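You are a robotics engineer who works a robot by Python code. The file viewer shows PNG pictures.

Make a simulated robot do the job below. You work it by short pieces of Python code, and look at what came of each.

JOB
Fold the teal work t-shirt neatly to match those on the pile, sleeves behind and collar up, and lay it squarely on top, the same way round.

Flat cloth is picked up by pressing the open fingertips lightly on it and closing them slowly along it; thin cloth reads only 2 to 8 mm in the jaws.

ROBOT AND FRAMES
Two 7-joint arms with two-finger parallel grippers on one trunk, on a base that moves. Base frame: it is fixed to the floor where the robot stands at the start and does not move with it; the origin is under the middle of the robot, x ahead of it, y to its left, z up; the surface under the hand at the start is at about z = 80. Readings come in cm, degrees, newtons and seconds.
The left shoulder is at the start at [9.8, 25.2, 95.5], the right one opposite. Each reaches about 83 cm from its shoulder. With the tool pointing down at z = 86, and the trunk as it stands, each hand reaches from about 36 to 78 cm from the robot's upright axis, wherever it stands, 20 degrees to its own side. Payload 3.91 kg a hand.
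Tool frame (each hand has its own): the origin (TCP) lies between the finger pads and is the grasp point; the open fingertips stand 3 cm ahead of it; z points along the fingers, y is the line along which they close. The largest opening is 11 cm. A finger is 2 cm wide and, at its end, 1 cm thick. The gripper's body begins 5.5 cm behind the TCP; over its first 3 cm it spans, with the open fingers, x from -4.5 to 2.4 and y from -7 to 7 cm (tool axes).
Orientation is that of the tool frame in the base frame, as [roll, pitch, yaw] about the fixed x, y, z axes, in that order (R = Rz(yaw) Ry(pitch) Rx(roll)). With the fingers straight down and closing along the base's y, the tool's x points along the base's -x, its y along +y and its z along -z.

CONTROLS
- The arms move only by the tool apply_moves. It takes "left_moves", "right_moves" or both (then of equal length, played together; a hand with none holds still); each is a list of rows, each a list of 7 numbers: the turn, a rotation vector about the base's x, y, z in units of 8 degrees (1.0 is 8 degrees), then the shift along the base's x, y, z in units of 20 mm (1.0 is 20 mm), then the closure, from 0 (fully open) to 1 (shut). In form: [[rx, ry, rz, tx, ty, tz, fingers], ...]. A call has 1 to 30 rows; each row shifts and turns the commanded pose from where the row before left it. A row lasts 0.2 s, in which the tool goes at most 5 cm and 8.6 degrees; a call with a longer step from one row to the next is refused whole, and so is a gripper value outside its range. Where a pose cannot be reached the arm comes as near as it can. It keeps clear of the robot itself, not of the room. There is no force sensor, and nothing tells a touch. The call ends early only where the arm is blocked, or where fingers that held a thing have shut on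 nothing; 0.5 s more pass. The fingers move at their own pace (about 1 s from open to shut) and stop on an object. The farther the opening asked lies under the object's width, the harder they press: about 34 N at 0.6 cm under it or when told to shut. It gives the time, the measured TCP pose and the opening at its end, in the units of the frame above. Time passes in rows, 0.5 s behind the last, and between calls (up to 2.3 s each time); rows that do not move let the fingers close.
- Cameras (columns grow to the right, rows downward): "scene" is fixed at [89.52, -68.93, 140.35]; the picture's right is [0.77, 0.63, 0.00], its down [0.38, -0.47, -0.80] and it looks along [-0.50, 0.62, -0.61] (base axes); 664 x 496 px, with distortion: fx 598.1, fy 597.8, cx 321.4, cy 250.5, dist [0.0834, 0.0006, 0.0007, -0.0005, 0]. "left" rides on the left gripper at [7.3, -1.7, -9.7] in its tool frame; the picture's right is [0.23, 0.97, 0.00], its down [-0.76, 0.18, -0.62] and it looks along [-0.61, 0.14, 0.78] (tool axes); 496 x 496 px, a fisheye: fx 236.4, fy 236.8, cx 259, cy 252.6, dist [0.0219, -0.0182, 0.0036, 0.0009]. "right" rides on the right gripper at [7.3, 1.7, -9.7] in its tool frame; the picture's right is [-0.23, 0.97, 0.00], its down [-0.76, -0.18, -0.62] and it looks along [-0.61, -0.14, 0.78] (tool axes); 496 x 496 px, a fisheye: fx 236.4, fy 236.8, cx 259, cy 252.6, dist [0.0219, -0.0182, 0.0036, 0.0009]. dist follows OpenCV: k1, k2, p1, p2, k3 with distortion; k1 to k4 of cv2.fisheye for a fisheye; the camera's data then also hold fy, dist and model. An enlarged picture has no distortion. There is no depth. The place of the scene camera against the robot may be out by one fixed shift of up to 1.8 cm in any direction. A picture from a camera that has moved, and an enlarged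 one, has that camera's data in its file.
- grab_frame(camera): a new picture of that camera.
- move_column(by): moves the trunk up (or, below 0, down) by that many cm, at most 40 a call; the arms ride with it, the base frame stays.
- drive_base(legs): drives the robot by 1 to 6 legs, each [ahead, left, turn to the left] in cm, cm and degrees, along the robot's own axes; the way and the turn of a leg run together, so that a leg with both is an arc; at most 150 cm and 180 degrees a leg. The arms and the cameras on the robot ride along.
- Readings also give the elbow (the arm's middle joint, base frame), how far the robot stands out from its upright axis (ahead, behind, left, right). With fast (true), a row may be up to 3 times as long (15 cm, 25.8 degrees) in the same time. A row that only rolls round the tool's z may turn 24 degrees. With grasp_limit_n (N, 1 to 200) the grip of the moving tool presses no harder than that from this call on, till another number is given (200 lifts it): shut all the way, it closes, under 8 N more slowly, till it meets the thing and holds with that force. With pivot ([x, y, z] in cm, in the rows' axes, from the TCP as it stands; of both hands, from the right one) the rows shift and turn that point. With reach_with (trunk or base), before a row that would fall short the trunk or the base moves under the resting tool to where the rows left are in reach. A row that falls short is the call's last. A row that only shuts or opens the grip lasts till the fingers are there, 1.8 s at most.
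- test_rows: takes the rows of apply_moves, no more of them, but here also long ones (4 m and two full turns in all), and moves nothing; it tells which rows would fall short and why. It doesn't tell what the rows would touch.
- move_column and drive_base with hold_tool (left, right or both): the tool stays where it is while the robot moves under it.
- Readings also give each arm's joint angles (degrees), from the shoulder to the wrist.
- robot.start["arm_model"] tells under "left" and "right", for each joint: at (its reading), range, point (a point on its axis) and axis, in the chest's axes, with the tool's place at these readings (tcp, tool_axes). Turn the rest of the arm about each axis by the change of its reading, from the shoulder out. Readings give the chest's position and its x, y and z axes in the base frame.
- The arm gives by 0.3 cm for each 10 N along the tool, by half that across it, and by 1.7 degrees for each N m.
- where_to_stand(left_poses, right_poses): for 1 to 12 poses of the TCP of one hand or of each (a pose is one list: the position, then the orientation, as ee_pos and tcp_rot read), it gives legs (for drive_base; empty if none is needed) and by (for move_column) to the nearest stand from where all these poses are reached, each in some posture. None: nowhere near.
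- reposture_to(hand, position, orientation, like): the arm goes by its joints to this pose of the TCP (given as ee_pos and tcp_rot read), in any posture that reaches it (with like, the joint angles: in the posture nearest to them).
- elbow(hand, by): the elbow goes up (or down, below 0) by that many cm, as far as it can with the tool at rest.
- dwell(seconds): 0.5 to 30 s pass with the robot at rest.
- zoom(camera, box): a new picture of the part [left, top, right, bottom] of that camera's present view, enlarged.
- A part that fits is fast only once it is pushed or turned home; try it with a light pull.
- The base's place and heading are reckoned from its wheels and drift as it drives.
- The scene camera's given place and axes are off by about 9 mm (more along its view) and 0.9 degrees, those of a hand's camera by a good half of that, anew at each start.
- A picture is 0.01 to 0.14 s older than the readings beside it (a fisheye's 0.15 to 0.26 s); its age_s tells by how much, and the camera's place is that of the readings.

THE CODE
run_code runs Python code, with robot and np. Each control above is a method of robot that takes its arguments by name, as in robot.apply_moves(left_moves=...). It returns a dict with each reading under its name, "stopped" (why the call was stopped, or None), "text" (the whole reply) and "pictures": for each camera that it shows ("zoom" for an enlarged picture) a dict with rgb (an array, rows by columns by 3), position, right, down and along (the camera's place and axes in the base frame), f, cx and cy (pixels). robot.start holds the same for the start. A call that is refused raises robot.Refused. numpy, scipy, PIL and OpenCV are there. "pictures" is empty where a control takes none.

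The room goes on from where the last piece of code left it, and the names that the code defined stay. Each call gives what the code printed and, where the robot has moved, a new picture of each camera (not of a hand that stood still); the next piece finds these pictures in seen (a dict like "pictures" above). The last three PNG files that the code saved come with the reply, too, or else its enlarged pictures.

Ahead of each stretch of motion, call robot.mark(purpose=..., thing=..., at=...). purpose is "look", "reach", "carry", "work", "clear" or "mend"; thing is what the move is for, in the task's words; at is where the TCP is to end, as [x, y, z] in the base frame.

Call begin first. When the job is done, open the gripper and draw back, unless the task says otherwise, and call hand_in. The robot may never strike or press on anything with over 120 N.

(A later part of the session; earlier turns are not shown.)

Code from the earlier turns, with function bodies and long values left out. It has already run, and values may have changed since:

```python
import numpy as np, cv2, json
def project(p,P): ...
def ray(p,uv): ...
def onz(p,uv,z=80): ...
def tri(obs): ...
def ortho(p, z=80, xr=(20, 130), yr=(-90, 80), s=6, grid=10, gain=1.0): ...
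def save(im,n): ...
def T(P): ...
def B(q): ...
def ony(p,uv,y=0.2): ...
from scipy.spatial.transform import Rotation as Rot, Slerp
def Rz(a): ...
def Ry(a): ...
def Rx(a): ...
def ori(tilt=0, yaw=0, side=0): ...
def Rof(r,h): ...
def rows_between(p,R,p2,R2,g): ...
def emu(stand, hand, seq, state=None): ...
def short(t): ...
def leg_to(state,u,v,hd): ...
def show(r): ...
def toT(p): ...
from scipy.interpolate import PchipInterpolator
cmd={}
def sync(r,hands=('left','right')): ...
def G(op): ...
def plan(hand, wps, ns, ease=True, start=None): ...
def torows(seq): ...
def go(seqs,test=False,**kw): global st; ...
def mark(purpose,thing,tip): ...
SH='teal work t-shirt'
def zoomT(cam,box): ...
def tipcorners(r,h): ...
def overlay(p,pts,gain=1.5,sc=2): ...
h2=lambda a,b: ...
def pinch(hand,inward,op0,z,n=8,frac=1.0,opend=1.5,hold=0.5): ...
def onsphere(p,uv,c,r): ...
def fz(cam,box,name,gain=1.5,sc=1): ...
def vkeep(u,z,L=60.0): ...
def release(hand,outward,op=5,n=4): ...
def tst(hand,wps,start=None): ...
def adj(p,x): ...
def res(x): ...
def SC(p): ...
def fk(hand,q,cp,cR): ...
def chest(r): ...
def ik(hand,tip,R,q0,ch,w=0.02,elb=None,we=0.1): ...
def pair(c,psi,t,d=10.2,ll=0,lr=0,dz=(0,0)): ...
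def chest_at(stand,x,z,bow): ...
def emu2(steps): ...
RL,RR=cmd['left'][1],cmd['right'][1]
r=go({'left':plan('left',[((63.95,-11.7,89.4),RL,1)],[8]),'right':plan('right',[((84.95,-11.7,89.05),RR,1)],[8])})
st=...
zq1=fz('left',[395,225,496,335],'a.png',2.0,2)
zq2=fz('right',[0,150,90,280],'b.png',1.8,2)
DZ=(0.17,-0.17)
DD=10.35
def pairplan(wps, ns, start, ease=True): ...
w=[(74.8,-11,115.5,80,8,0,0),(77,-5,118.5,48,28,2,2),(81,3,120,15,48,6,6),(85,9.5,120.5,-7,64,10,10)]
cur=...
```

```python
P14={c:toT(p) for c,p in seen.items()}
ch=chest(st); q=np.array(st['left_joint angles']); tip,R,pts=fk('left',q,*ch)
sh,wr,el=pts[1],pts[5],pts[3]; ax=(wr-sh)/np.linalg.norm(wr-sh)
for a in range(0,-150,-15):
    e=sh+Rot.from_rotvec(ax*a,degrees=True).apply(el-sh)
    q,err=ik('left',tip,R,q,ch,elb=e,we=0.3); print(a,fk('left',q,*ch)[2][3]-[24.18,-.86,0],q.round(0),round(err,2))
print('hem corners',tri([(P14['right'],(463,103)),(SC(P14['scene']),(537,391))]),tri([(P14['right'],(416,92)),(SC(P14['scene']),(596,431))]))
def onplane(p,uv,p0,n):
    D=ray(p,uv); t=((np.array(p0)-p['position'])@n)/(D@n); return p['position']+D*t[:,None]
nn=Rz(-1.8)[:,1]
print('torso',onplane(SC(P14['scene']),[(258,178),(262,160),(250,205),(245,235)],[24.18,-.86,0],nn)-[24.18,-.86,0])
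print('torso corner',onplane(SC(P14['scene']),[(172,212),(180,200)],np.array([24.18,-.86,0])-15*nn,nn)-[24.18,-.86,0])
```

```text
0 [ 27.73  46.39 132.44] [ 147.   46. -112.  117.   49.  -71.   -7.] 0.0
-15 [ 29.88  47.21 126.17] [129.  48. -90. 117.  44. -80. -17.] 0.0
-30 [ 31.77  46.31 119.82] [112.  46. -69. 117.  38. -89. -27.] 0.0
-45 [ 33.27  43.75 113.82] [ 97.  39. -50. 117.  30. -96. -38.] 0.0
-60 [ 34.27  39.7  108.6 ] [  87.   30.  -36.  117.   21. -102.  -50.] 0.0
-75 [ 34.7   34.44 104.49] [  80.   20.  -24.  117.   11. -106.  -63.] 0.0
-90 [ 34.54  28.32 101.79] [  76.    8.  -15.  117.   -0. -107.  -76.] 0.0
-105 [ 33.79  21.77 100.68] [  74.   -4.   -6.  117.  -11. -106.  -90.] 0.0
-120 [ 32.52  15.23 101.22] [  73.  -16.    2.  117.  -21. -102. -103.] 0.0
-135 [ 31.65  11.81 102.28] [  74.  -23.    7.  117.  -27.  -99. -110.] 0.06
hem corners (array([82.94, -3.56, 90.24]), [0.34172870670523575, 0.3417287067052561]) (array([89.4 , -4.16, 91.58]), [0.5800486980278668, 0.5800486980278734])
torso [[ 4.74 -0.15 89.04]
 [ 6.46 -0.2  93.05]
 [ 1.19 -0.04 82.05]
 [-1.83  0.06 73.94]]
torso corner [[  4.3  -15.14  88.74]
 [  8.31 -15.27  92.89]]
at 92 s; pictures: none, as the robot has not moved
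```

```python
st=robot.elbow(hand='left',by=-30); show(st)
for s2 in ((27.5,33,11),(27.5,35,9)):
    c2=chest_at(s2,3.15,119.3,21.6)
    steps=[(c2,pair((95,62,120.5),4,70,DD,11,13)),(c2,pair((105,62.8,118.5),4,76,DD,11,16)),(c2,pair((98,62.3,111),4,70,DD,10,14)),(c2,pair((90,61.8,103),4,65,DD,9,10)),(c2,pair((82,61.3,95),4,60,DD,8,8)),(c2,pair((75,60.8,88),4,55,DD,6,6)),(c2,pair((70,60.4,92),4,55,DD,6,6))]
    print(s2,emu2(steps)); 
    F=Rz(s2[2]+1.8); print('carry centre after drive',np.array([s2[0],s2[1],0])+F@(np.array(cur[:3])-[24.18,-.86,0]))
```

```text
stopped None t 95.6
left tip [ 86.14  19.79 120.79] z [ 0.9   0.06 -0.43] y [ 0.43 -0.05  0.9 ] open 0.67 elbow [ 58.85  30.86 103.1 ] [78.0, 14.5, -19.9, 116.9, 6.1, -106.4, -68.7]
right tip [ 83.65  -0.58 120.4 ] z [ 0.9   0.07 -0.43] y [-0.44  0.05 -0.9 ] open 0.64 elbow [ 61.08 -31.79 121.89] [115.9, 13.3, -75.2, 103.9, 34.1, -92.5, -9.7]
base [24.18 -0.85] -1.8 out [62.0, 28.0, 39.0, 36.0] chest [ 27.31  -0.64 119.32]
(27.5, 33, 11) every row is in reach
carry centre after drive [ 84.51  56.58 120.5 ]
(27.5, 35, 9) every row is in reach
carry centre after drive [ 85.3   56.57 120.5 ]
at 96 s; pictures: scene
```

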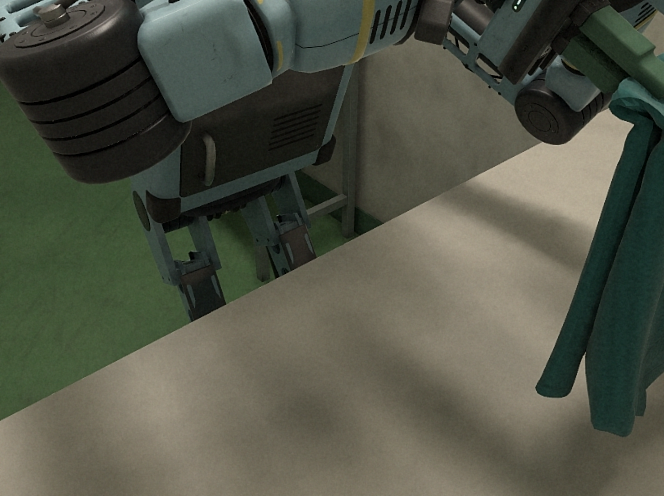

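```python
def predict(s2,chs,wps,state):
    q={h:np.array(state[h+'_joint angles']) for h in cmd}; c2=chest_at(s2,*chs)
    K=np.array(wps,float)
    for i in range(len(K)-1):
        for f in np.linspace(0,1,6)[1:]:
            x=K[i]+(K[i+1]-K[i])*f; pr=pair(x[:3],x[3],x[4],DD,x[5],x[6])
            for h in q: q[h],e=ik(h,pr[h][0],pr[h][1],q[h],c2)
        print(x[:3],'L elb',fk('left',q['left'],*c2)[2][3].round(1),'R elb',fk('right',q['right'],*c2)[2][3].round(1),q['left'].round(0),q['right'].round(0))
W=[(84.5,56.6,120.5,5.8,64,10,10),(95,62,120.5,4,70,11,13),(105,62.8,118.5,4,76,11,16),(98,62.3,111,4,70,10,14),(90,61.8,103,4,65,9,10),(82,61.3,95,4,60,8,8),(75,60.8,88,4,55,6,6),(70,60.4,92,4,55,6,6)]
predict((27.5,33,11),(3.15,119.3,21.6),W,st)
predict((27.5,33,11),(1.9,124.3,17.5),W,st)
```

```text
[ 95.   62.  120.5] L elb [ 54.8  72.1 104.6] R elb [ 69.9  15.8 121.3] [ 81.  15. -18.  93.   7. -80. -73.] [115.   5. -79.  77.  26. -72. -16.]
[105.   62.8 118.5] L elb [ 57.4  69.1 107.6] R elb [ 69.1  19.3 119.7] [ 87.  10. -20.  66.   2. -54. -71.] [113.  -1. -81.  51.  22. -47. -20.]
[ 98.   62.3 111. ] L elb [ 52.5  71.5 100.4] R elb [ 69.9  15.9 116. ] [ 73.  15. -20.  88.   4. -66. -71.] [107.   5. -83.  72.  18. -63. -11.]
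[ 90.   61.8 103. ] L elb [45.4 73.3 94.3] R elb [ 69.4  15.5 111.9] [ 56.  21. -18. 105.   6. -71. -69.] [100.   5. -87.  86.  14. -79.  -2.]
[82.  61.3 95. ] L elb [36.9 74.4 90.5] R elb [ 68.   16.  107.4] [ 39.  26. -15. 118.   6. -71. -67.] [ 92.   4. -91.  95.  10. -89.   5.]
[75.  60.8 88. ] L elb [28.7 75.  89.4] R elb [ 65.8  17.2 103.1] [ 24.  30. -13. 124.   7. -67. -65.] [ 85.   1. -96.  98.   8. -96.  11.]
[70.  60.4 92. ] L elb [25.8 76.4 90.3] R elb [ 65.7  18.4 103.7] [ 19.  33.  -8. 137.   9. -74. -64.] [  85.   -1.  -94.  107.    9. -107.   11.]
[ 95.   62.  120.5] L elb [ 52.1  72.  107.2] R elb [ 68.8  15.5 124.2] [ 72.  16. -20.  92.   5. -73. -70.] [108.   5. -83.  76.  23. -69. -11.]
[105.   62.8 118.5] L elb [ 55.6  68.7 111. ] R elb [ 67.6  20.  122.7] [ 80.  10. -22.  62.  -0. -48. -68.] [105.  -3. -85.  46.  18. -42. -15.]
[ 98.   62.3 111. ] L elb [ 50.2  71.1 103.9] R elb [ 68.3  16.4 119. ] [ 65.  15. -21.  83.   2. -58. -68.] [ 99.   3. -87.  68.  14. -58.  -7.]
[ 90.   61.8 103. ] L elb [42.8 72.9 98.4] R elb [ 67.5  15.8 114.9] [ 49.  21. -20. 100.   3. -62. -66.] [ 92.   4. -90.  81.  10. -73.   1.]
[82.  61.3 95. ] L elb [34.5 73.9 95.2] R elb [ 65.8  16.1 110.3] [ 33.  26. -18. 111.   3. -62. -64.] [ 84.   3. -94.  88.   6. -83.   7.]
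[75.  60.8 88. ] L elb [27.1 74.6 94.4] R elb [ 63.3  17.1 106.2] [ 19.  30. -17. 116.   3. -57. -62.] [ 77.   0. -99.  90.   4. -89.  13.]
[70.  60.4 92. ] L elb [23.4 76.1 95.5] R elb [ 63.4  17.6 106.6] [ 12.  34. -12. 130.   5. -64. -61.] [  77.   -0.  -98.  101.    5. -100.   13.]
at 96 s; pictures: none, as the robot has not moved
```

```python
s2=(27.5,31,12); c2=chest_at(s2,3.15,119.3,21.6)
steps=[(c2,pair(x[:3],x[3],x[4],DD,x[5],x[6])) for x in W[1:]]
txt=emu2(steps); print(txt)
if 'fall short' not in txt:
    leg=leg_to(st,*s2); print(leg)
    mark('carry',SH,(84,66,120.5))
    old=st; st=robot.drive_base(legs=[leg]); show(st); sync(st)
```

```text
every row is in reach
[6.150864868220731, 31.506287618741084, 13.8]
stopped None t 102.2
left tip [ 83.15  65.3  120.78] z [ 0.86  0.28 -0.43] y [0.43 0.05 0.9 ] open 0.67 elbow [ 54.02  69.66 103.1 ] [78.0, 14.7, -20.0, 117.0, 6.2, -106.3, -68.6]
right tip [ 85.6   44.88 120.38] z [ 0.86  0.28 -0.43] y [-0.44 -0.05 -0.9 ] open 0.64 elbow [ 71.08   9.14 121.91] [115.9, 13.3, -75.1, 103.9, 34.0, -92.5, -9.6]
base [27.7  30.49] 12.1 out [62.0, 28.0, 40.0, 36.0] chest [ 30.91  31.4  119.31]
at 102 s; pictures: scene, right, left
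```

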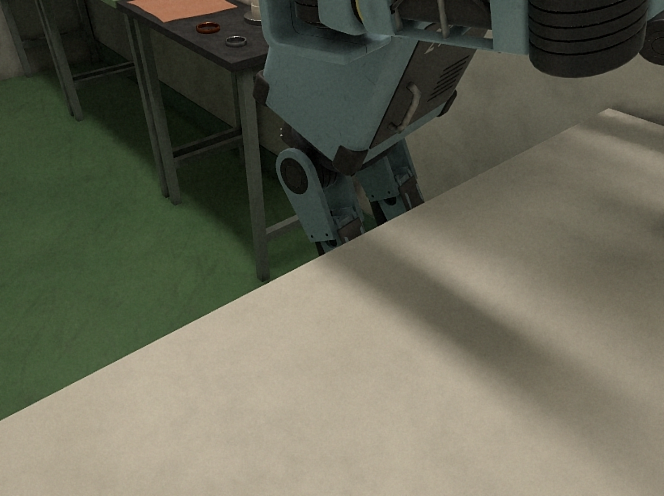

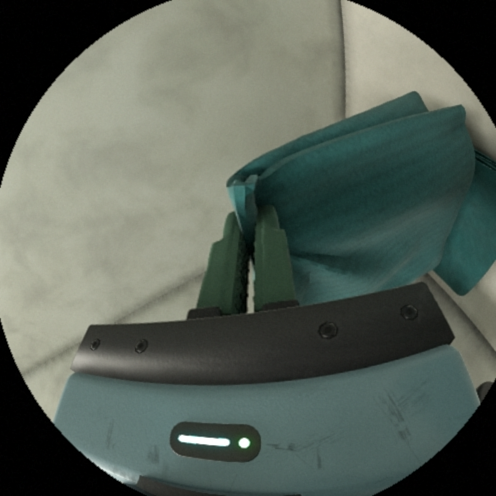

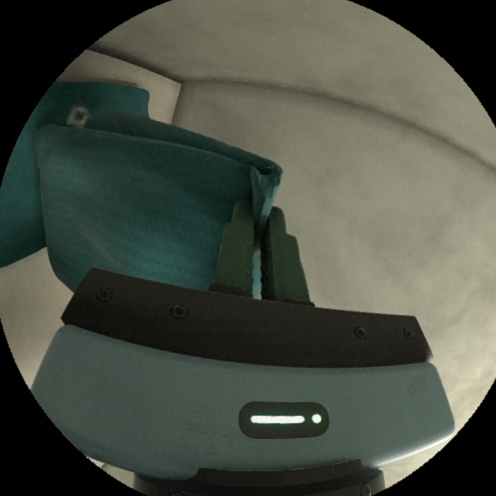

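```python
P15={c:toT(p) for c,p in seen.items()}
zl1=zoomT('left',[0,40,200,300]); zr1=zoomT('right',[400,110,496,320])
save(ortho(zl1,z=85.2,xr=(62,122),yr=(38,90),s=15,grid=5,gain=1.9),'a.png')
save(ortho(zr1,z=85.2,xr=(62,122),yr=(38,90),s=15,grid=5,gain=1.7),'b.png')
print(zl1['position'],zr1['position'])
print('table corner',onz(P15['left'],[(181,83),(90,49),(171,125)],80),'far edge R',onz(P15['right'],[(343,10),(346,110)],80))
```

```text
[ 69.48  68.76 125.21] [ 75.88  34.22 123.8 ]
table corner [[115.49  84.74  80.  ]
 [ 88.4   84.37  80.  ]
 [116.17  73.27  80.  ]] far edge R [[116.7   32.13  80.  ]
 [116.6   57.68  80.  ]]
at 104 s; pictures: a.png, b.png
```

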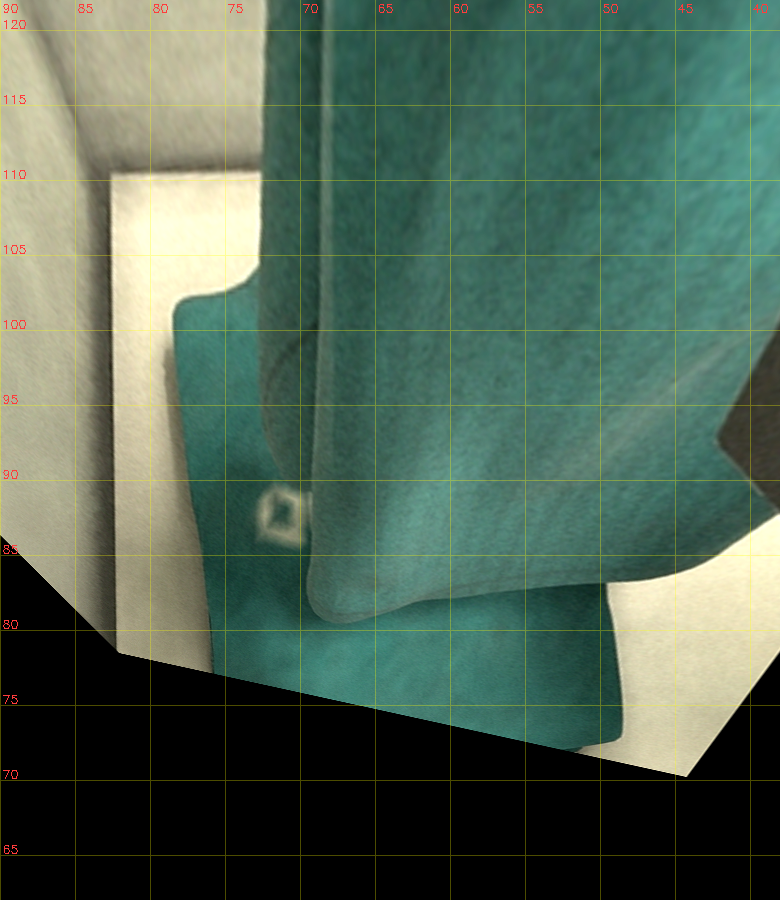

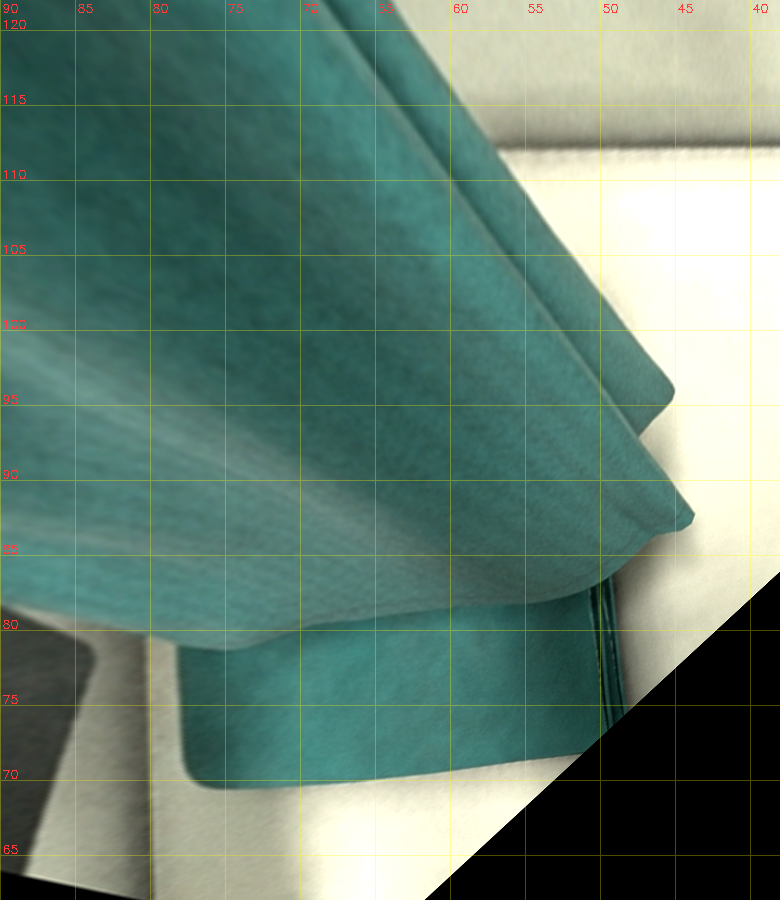

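```python
def curpair():
    l,r=cmd['left'][0],cmd['right'][0]; c=(l+r)/2; d=l-r
    return c,np.degrees(np.arctan2(-d[0],d[1])),np.linalg.norm(d[:2])/2
c,psi,d=curpair(); print(c,psi,d)
cur=(c[0],c[1],c[2],psi,64,10,10)
w=[(95,61.8,121,5.3,69,11,13),(103.8,64.3,120,4.5,74,11,16)]
mark('carry',SH,(103,74.6,120))
if go(pairplan(w,[9,8],cur)): cur=w[-1]
```

```text
[ 84.38  55.09 120.58] 6.832199055408307 10.284262318693063
left_moves 17 max step cm 1.8 deg 0.77
right_moves 17 max step cm 1.73 deg 0.85
stopped None t 107.5
left tip [103.04  74.56 120.17] z [ 0.92  0.27 -0.27] y [0.28 0.02 0.96] open 0.67 elbow [ 56.94  69.   109.09] [89.6, 12.5, -19.8, 65.8, 7.0, -57.4, -74.6]
right tip [104.65  53.97 119.83] z [ 0.9   0.35 -0.27] y [-0.28 -0.02 -0.96] open 0.64 elbow [ 68.37  20.74 120.92] [114.3, -7.0, -78.5, 44.1, 25.0, -48.5, -24.3]
base [27.7 30.5] 12.1 out [83.0, 28.0, 38.0, 31.0] chest [ 30.91  31.38 119.35]
left resid [ 0.05 -0.06  0.  ] [-0.13  0.05  0.12]
right resid [ 0.04 -0.02 -0.  ] [-0.12  0.16  0.  ]
at 108 s; pictures: scene, right, left
```

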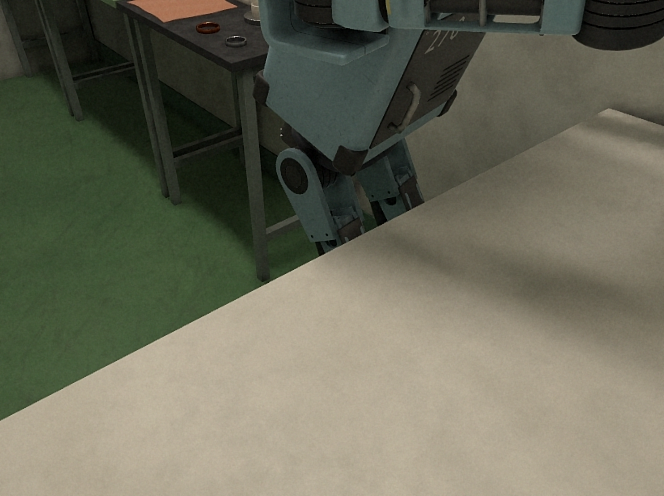

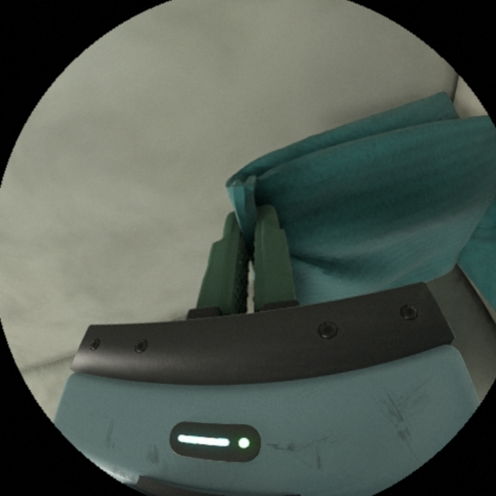

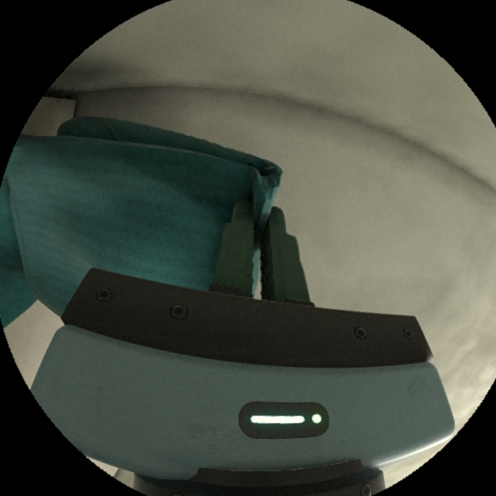

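```python
P16={c:toT(p) for c,p in seen.items()}
zl2=zoomT('left',[0,70,130,340]); zr2=zoomT('right',[400,60,496,320])
save(ortho(zl2,z=85.2,xr=(80,125),yr=(38,90),s=15,grid=5,gain=2.1),'a.png')
save(ortho(zr2,z=85.2,xr=(80,125),yr=(38,90),s=15,grid=5,gain=1.8),'b.png')
print(zl2['position'],zr2['position'])
```

```text
[ 88.83  78.29 122.32] [ 95.09  42.67 121.06]
at 108 s; pictures: a.png, b.png
```

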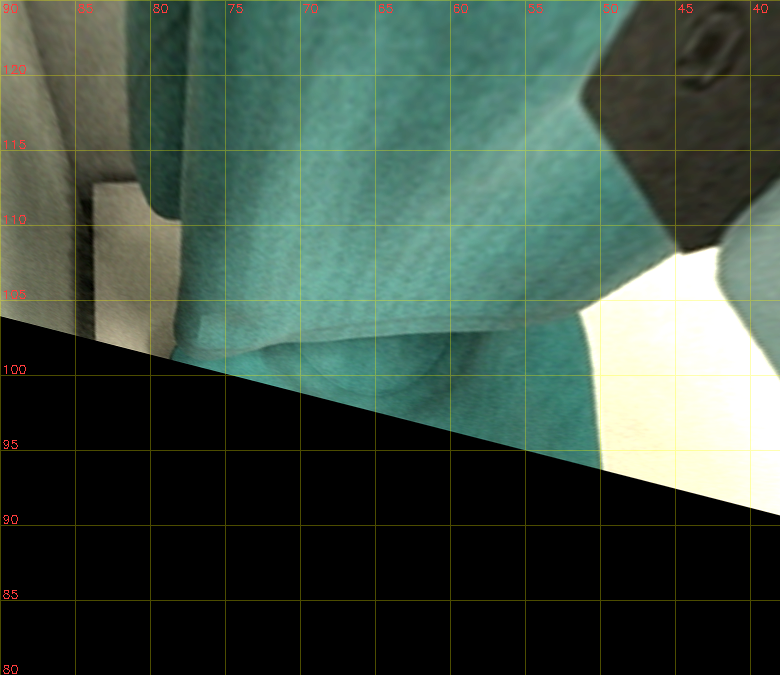

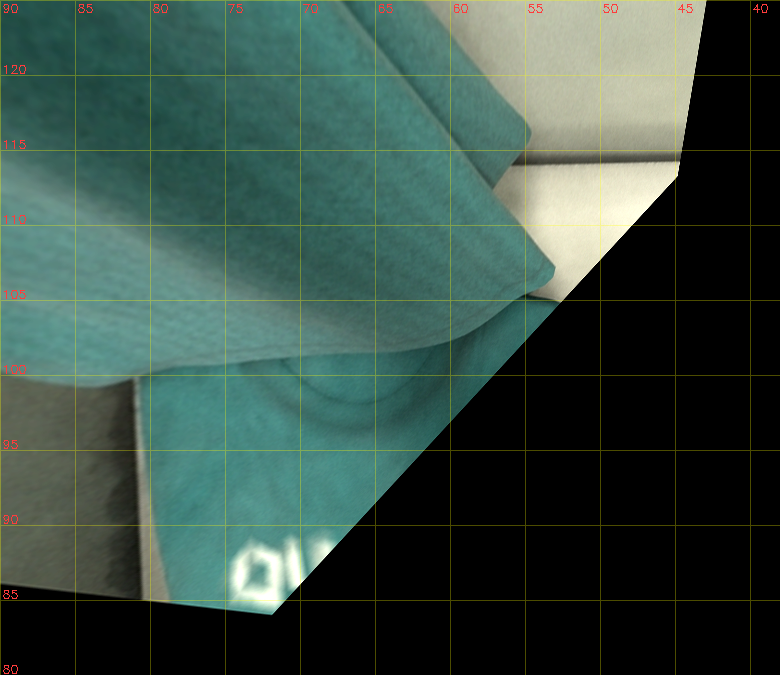

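```python
def vline(u): return 62.0+(u-73.9)*np.tan(np.radians(4.5))
w=[(106.2,vline(106.2),116.8,4.5,76,11,17),(103,vline(103),114.2,4.5,74,11,16),(97,vline(97),108.7,4.5,70,9,12),(91,vline(91),102.7,4.5,66,7,8)]
mark('carry',SH,(73,72.3,87.5))
if go(pairplan(w,[5,5,6,7],cur)): cur=w[-1]
```

```text
left_moves 23 max step cm 1.64 deg 0.97
right_moves 23 max step cm 1.65 deg 1.22
stopped None t 113.2
left tip [ 90.2   73.62 102.86] z [ 0.89  0.19 -0.4 ] y [0.4  0.04 0.91] open 0.67 elbow [44.72 72.93 95.1 ] [56.9, 23.6, -15.7, 101.0, 12.2, -64.8, -72.1]
right tip [ 91.8   52.96 102.6 ] z [ 0.89  0.21 -0.4 ] y [-0.4  -0.03 -0.92] open 0.64 elbow [ 68.89  17.66 111.69] [99.3, -1.6, -86.7, 76.2, 11.6, -77.5, -2.9]
base [27.7 30.5] 12.1 out [70.0, 28.0, 45.0, 31.0] chest [ 30.91  31.38 119.3 ]
left resid [ 0.01 -0.05 -0.01] [-0.23 -0.09 -0.  ]
right resid [-0.01 -0.06  0.07] [-0.1  -0.22  0.07]
at 113 s; pictures: scene, right, left
```

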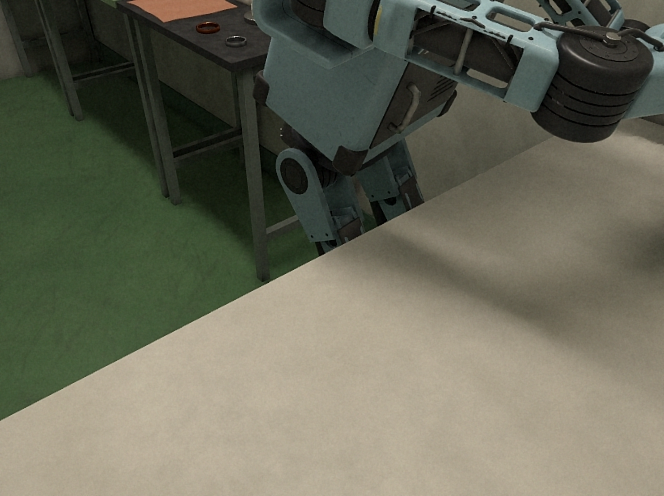

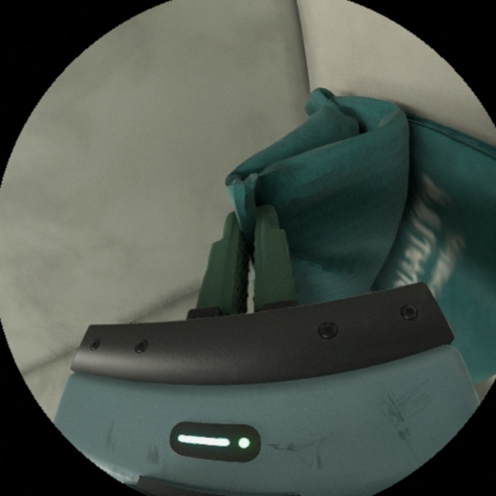

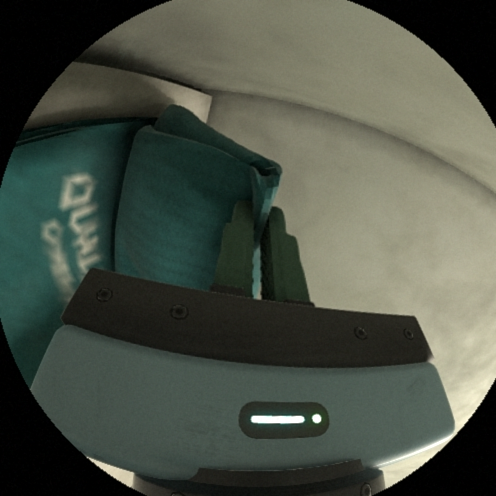

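```python
P17={c:toT(p) for c,p in seen.items()}
za=fz('right',[270,60,470,260],'a.png',2.0,2); zb=fz('left',[70,70,270,270],'b.png',2.6,2)
print(za['position'],zb['position'])
```

```text
[ 81.2   43.16 105.71] [ 76.71  78.38 106.73]
at 116 s; pictures: a.png, b.png
```

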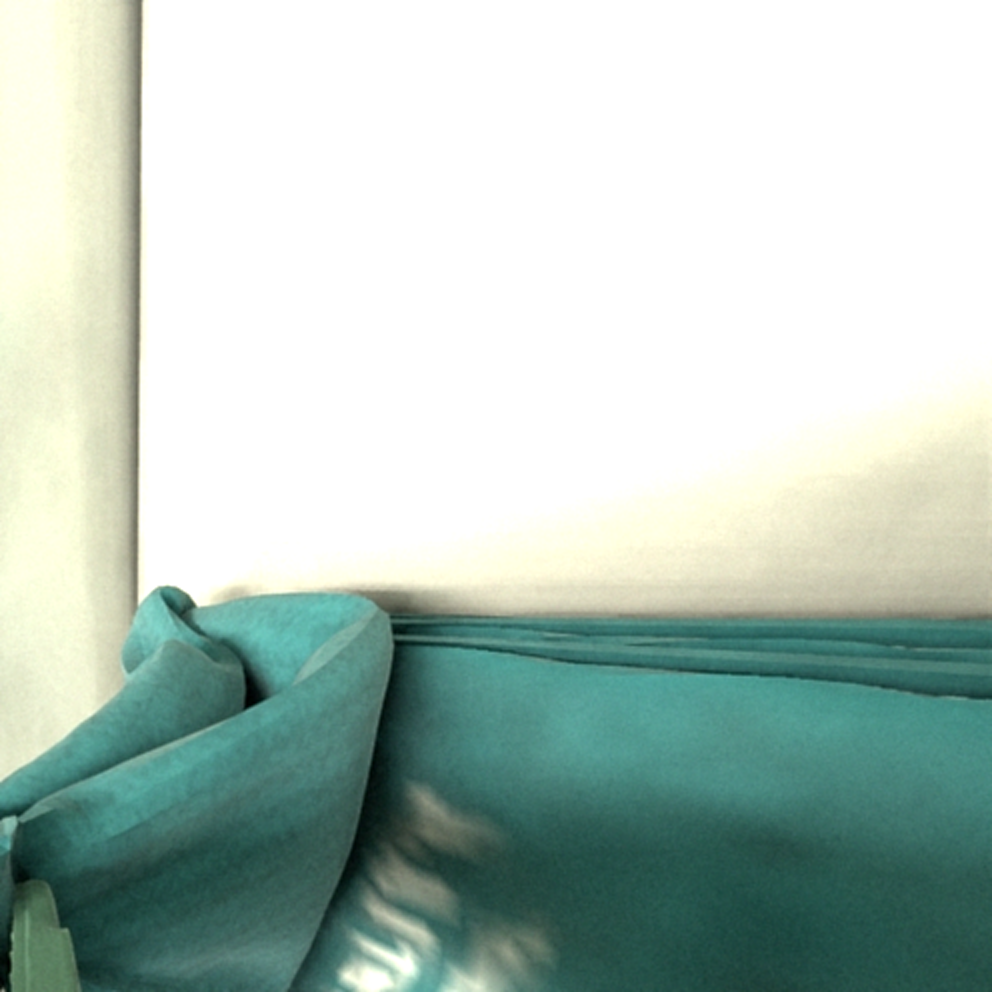

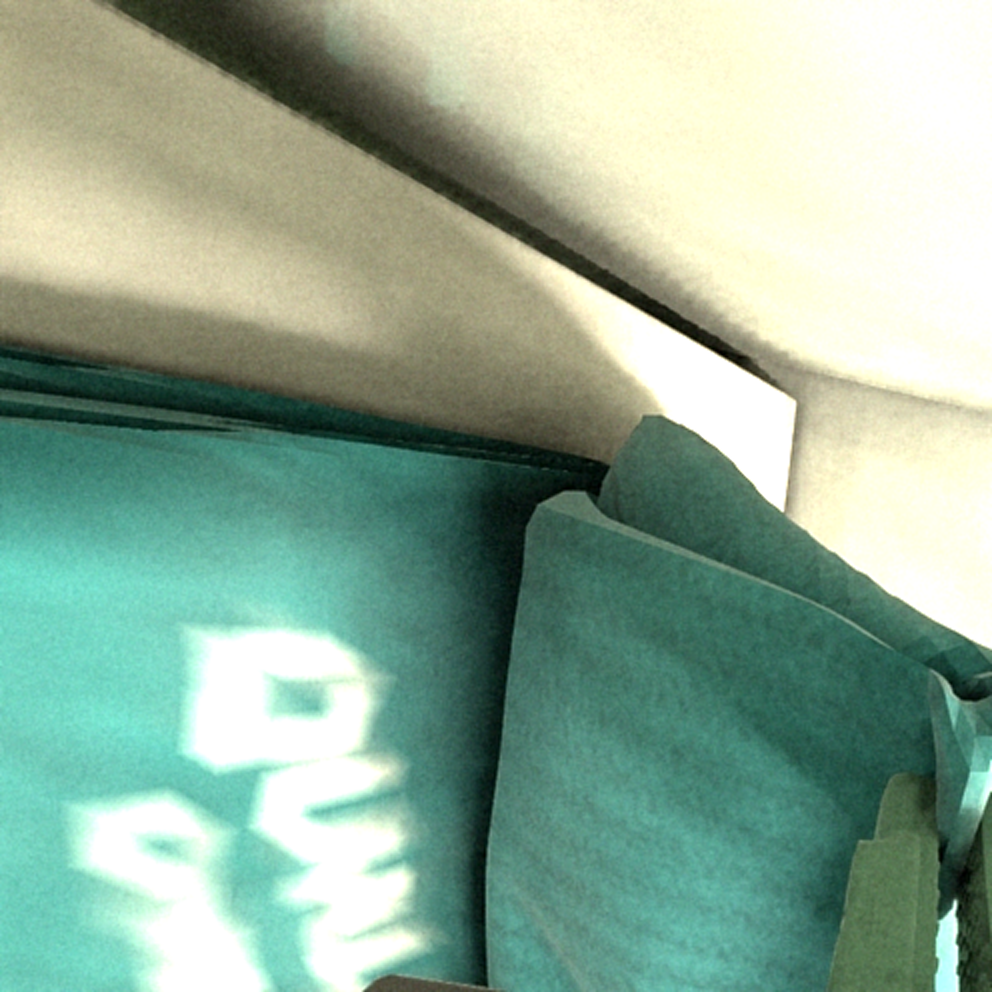

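```python
s2=(27.7,30.5,12.1)
w=[(84,vline(84),96.2,4.5,61,4,4),(78.5,vline(78.5),91.6,4.5,56,1,1),(75.3,vline(75.3),89.3,4.5,53,0,0)]
predict(s2,(3.3,119.3,21.6),[cur]+w,st)
print(onz(za,[h2(392,620),h2(340,595),h2(170,588)],86.5),onz(zb,[h2(530,515),h2(650,417)],86.5))
```

```text
[84.   62.79 96.2 ] L elb [37.3 74.3 92.3] R elb [ 67.6  18.7 108.2] [ 43.  29. -13. 112.  17. -65. -72.] [ 93.  -4. -90.  82.  11. -89.   3.]
[78.5  62.36 91.6 ] L elb [31.6 75.5 91.6] R elb [ 66.   19.8 105.6] [ 32.  33.  -9. 118.  22. -64. -72.] [ 88.  -6. -92.  85.  11. -96.   6.]
[75.3  62.11 89.3 ] L elb [28.5 75.9 91.6] R elb [ 65.   20.3 104.1] [ 26.  36.  -8. 121.  24. -64. -72.] [  85.   -8.  -93.   87.   12. -100.    8.]
[[ 93.26  49.99  86.5 ]
 [ 95.49  49.51  86.5 ]
 [105.12  50.13  86.5 ]] [[93.88 76.81 86.5 ]
 [98.4  80.46 86.5 ]]
at 116 s; pictures: none, as the robot has not moved
```

```python
w=[(84,vline(84),96.2,4.5,60,5,6),(78.5,vline(78.5),91.6,4.5,54,3,5),(75.3,vline(75.3),89.3,4.5,50,2,5)]
if go(pairplan(w,[7,6,5],cur)):
    cur=w[-1]
    za=fz('right',[200,60,440,300],'a.png',2.0,2); zb=fz('left',[90,70,330,310],'b.png',2.6,2)
```

```text
left_moves 18 max step cm 1.61 deg 1.31
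right_moves 18 max step cm 1.61 deg 1.26
stopped None t 122.6
left tip [74.5  72.34 89.44] z [ 0.76  0.1  -0.64] y [0.64 0.05 0.77] open 0.67 elbow [29.92 75.65 91.38] [28.5, 34.1, -8.8, 121.7, 21.9, -70.7, -71.0]
right tip [76.12 51.77 89.18] z [ 0.76  0.15 -0.64] y [-0.64 -0.05 -0.77] open 0.64 elbow [ 65.67  18.27 103.7 ] [84.6, -3.8, -90.6, 91.0, 12.9, -95.3, 6.2]
base [27.7 30.5] 12.1 out [55.0, 28.0, 51.0, 31.0] chest [ 30.9   31.39 119.34]
left resid [ 0.01 -0.09 -0.03] [0.31 0.05 0.07]
right resid [ 0.   -0.02  0.05] [-0.08 -0.21  0.16]
at 123 s; pictures: scene, right, left, a.png, b.png
```

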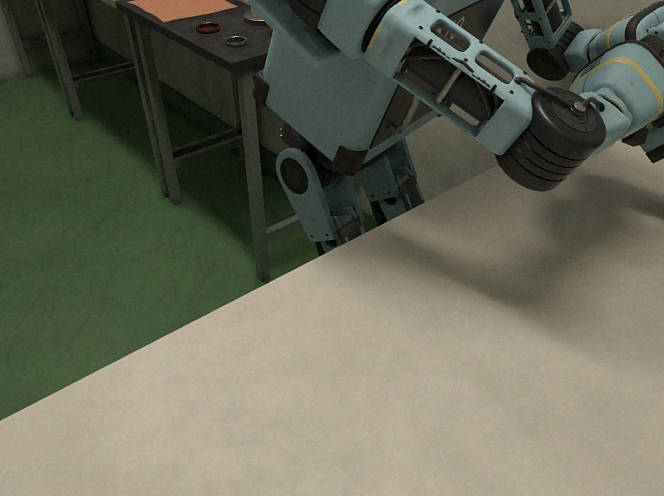

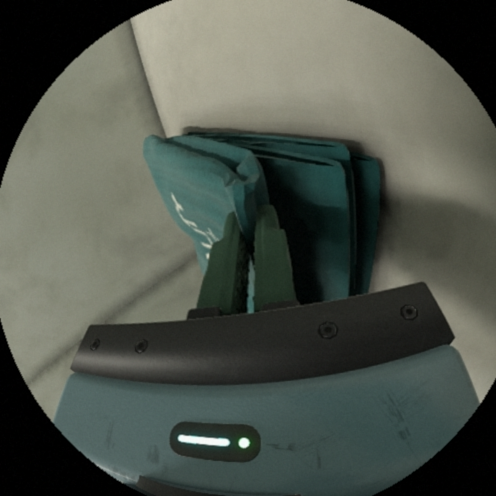

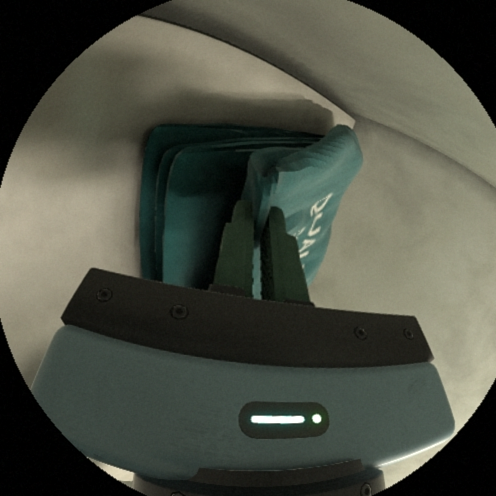

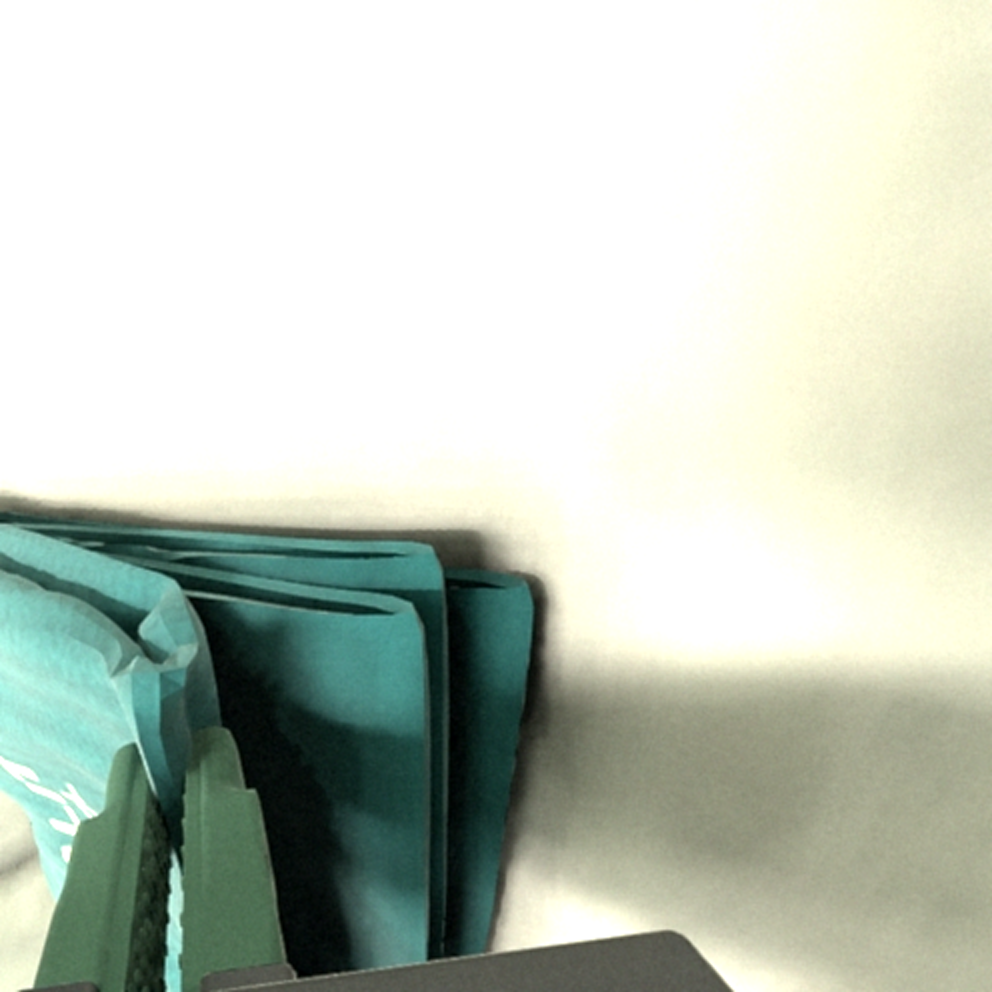

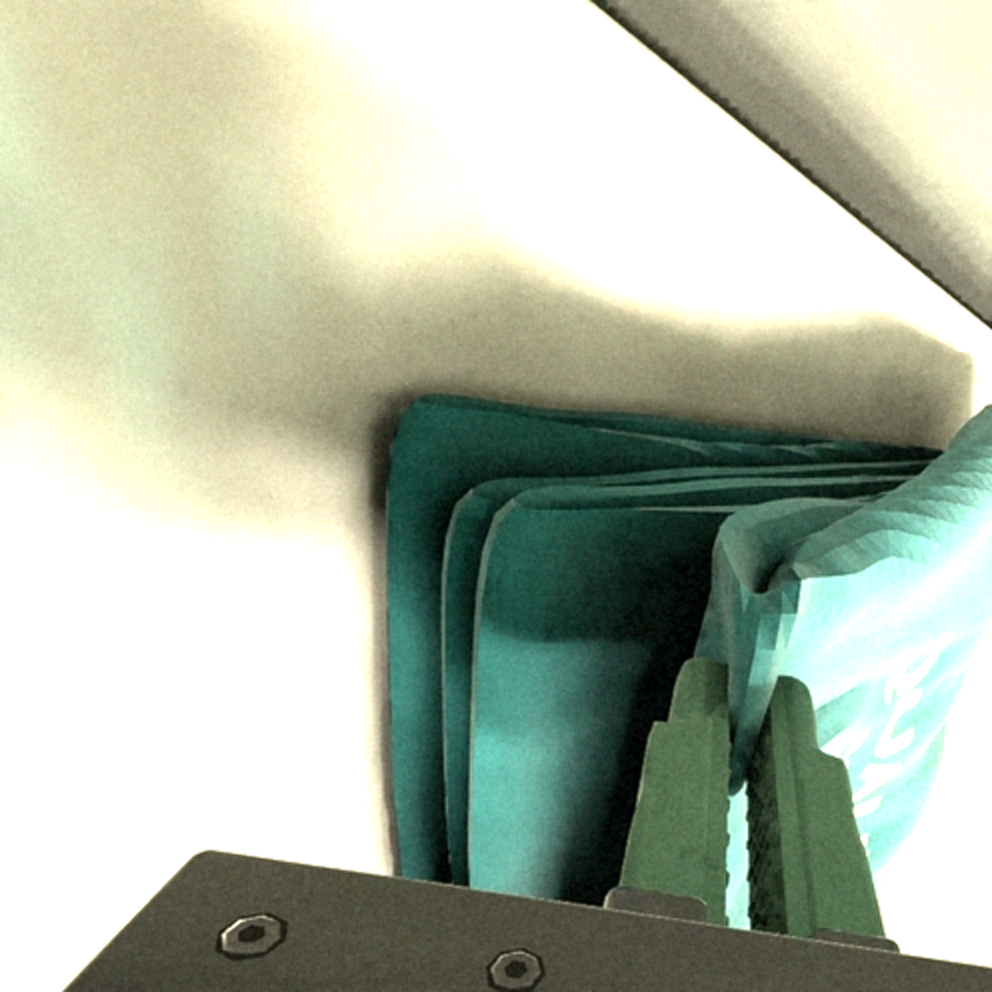

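```python
P18={c:toT(p) for c,p in seen.items()}
for z in (84.3,84.8,85.3):
    print(z,'R top',onz(za,[h2(415,603),h2(428,900),h2(220,590)],z)[:,:2].round(1).tolist(),'L top',onz(zb,[h2(520,492),h2(484,545),h2(470,880),h2(740,505)],z)[:,:2].round(1).tolist())
print('R mid',onz(za,[h2(432,546)],83)[0],'R bot',onz(za,[h2(528,580),h2(490,940)],81.2),'L mid',onz(zb,[h2(470,488)],83)[0],'L bot',onz(zb,[h2(410,403),h2(398,870)],81.2))
save(ortho(P18['left'],z=87,xr=(64,116),yr=(42,88),s=15,grid=5,gain=2.1),'a.png')
save(ortho(P18['right'],z=87,xr=(64,116),yr=(42,88),s=15,grid=5,gain=1.8),'b.png')
zc=fz('right',[130,110,280,260],'c.png',1.7,1.8)
```

```text
84.3 R top [[73.3, 49.1], [71.7, 58.6], [79.9, 50.2]] L top [[71.8, 75.4], [71.1, 74.3], [71.3, 65.0], [79.2, 75.7]]
84.8 R top [[73.0, 48.8], [71.5, 57.9], [79.3, 49.9]] L top [[71.5, 75.5], [70.7, 74.5], [70.9, 65.5], [78.6, 75.8]]
85.3 R top [[72.7, 48.5], [71.2, 57.2], [78.7, 49.5]] L top [[71.1, 75.7], [70.4, 74.7], [70.6, 66.1], [77.9, 75.9]]
R mid [73.82 48.46 83.  ] R bot [[72.3  49.67 81.2 ]
 [70.45 63.25 81.2 ]] L mid [71.54 75.1  83.  ] L bot [[71.22 76.24 81.2 ]
 [70.85 63.25 81.2 ]]
at 126 s; pictures: a.png, b.png, c.png
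```

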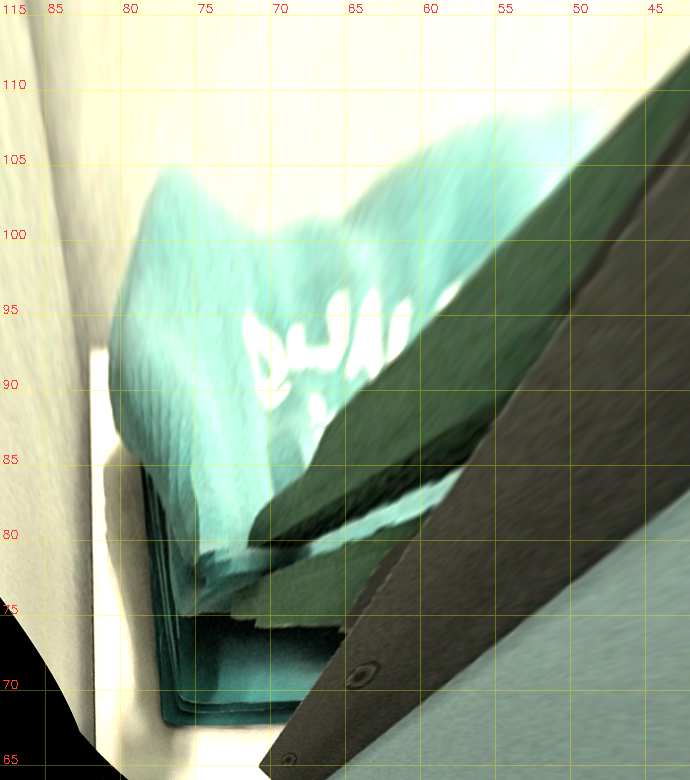

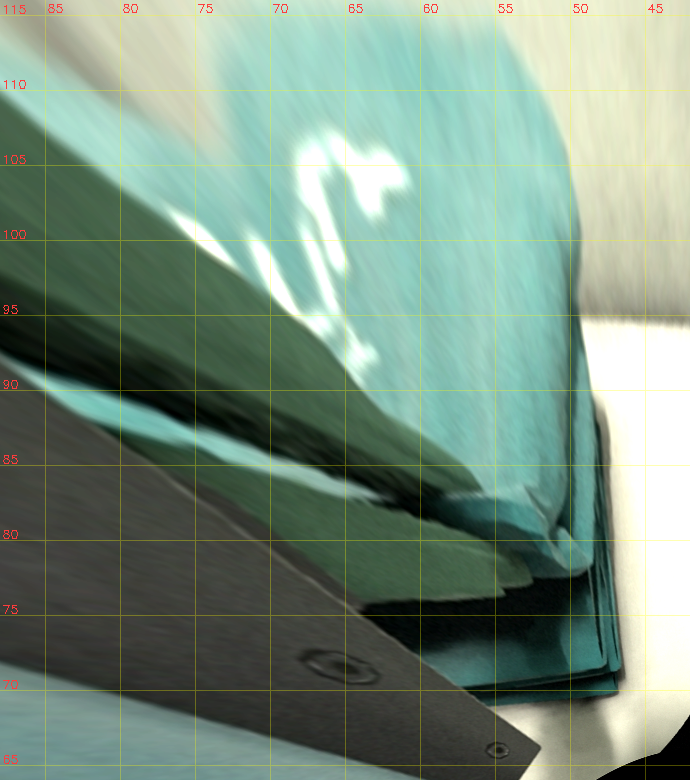

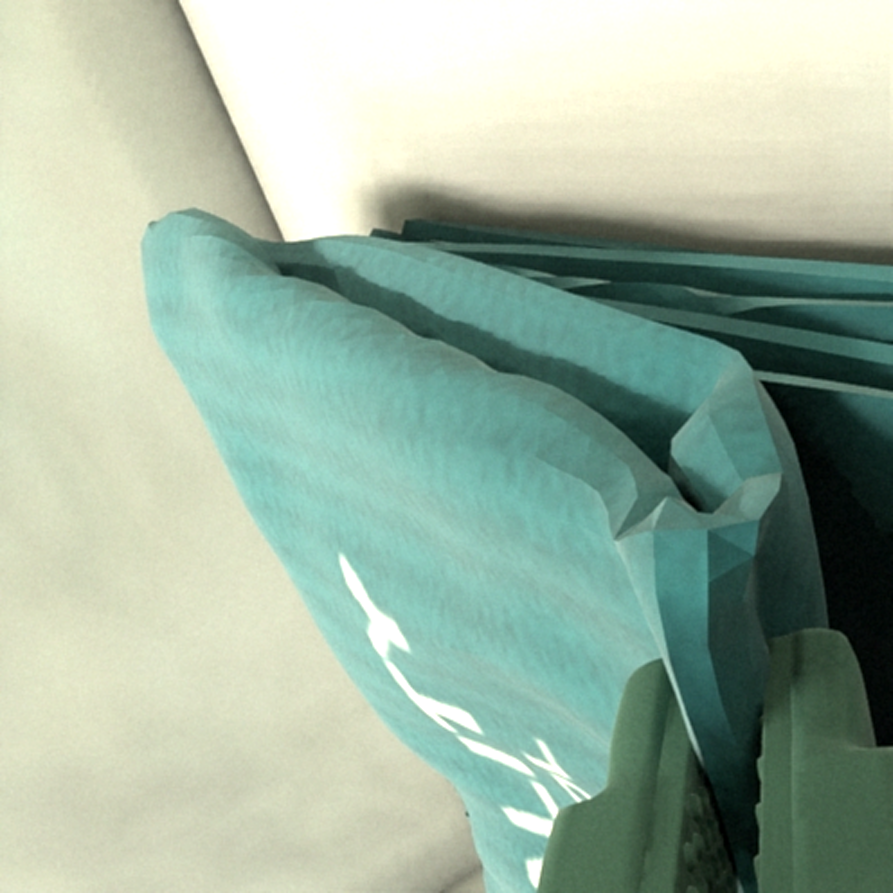

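```python
w=[(73.7,62.05,87.5,4.5,50,2,5)]
seqs=pairplan(w,[5],cur)
for h in seqs:
    p,R,g=seqs[h][-1]; up=R[:,1]*np.sign(R[2,1])
    for op in (1.8,2.9,4.0,5.0):
        seqs[h].append((p+up*max(0,(op-1.6))/2,R,G(op)))
mark('carry',SH,(72.9,72.3,87.5))
if go(seqs):
    cur=w[-1]
    za=fz('right',[130,90,400,310],'a.png',1.8,1.6); zb=fz('left',[130,90,400,310],'b.png',2.0,1.6)
```

```text
left_moves 9 max step cm 0.63 deg 0.0
right_moves 9 max step cm 0.63 deg 0.0
stopped None t 128.4
left tip [73.96 72.45 89.01] z [ 0.76  0.1  -0.64] y [0.64 0.05 0.77] open 4.96 elbow [29.14 75.47 91.21] [26.8, 34.0, -7.9, 122.1, 21.6, -69.7, -71.4]
right tip [75.59 51.78 88.7 ] z [ 0.75  0.15 -0.64] y [-0.64 -0.05 -0.76] open 4.99 elbow [ 65.51  18.43 103.6 ] [84.4, -4.1, -91.4, 91.0, 13.2, -95.4, 7.1]
base [27.7 30.5] 12.1 out [56.0, 28.0, 51.0, 31.0] chest [ 30.88  31.38 119.36]
left resid [-0.02 -0.01  0.04] [ 0.23 -0.16  0.06]
right resid [-0.01 -0.04  0.07] [-0.22  0.08  0.07]
at 129 s; pictures: scene, right, left, a.png, b.png
```

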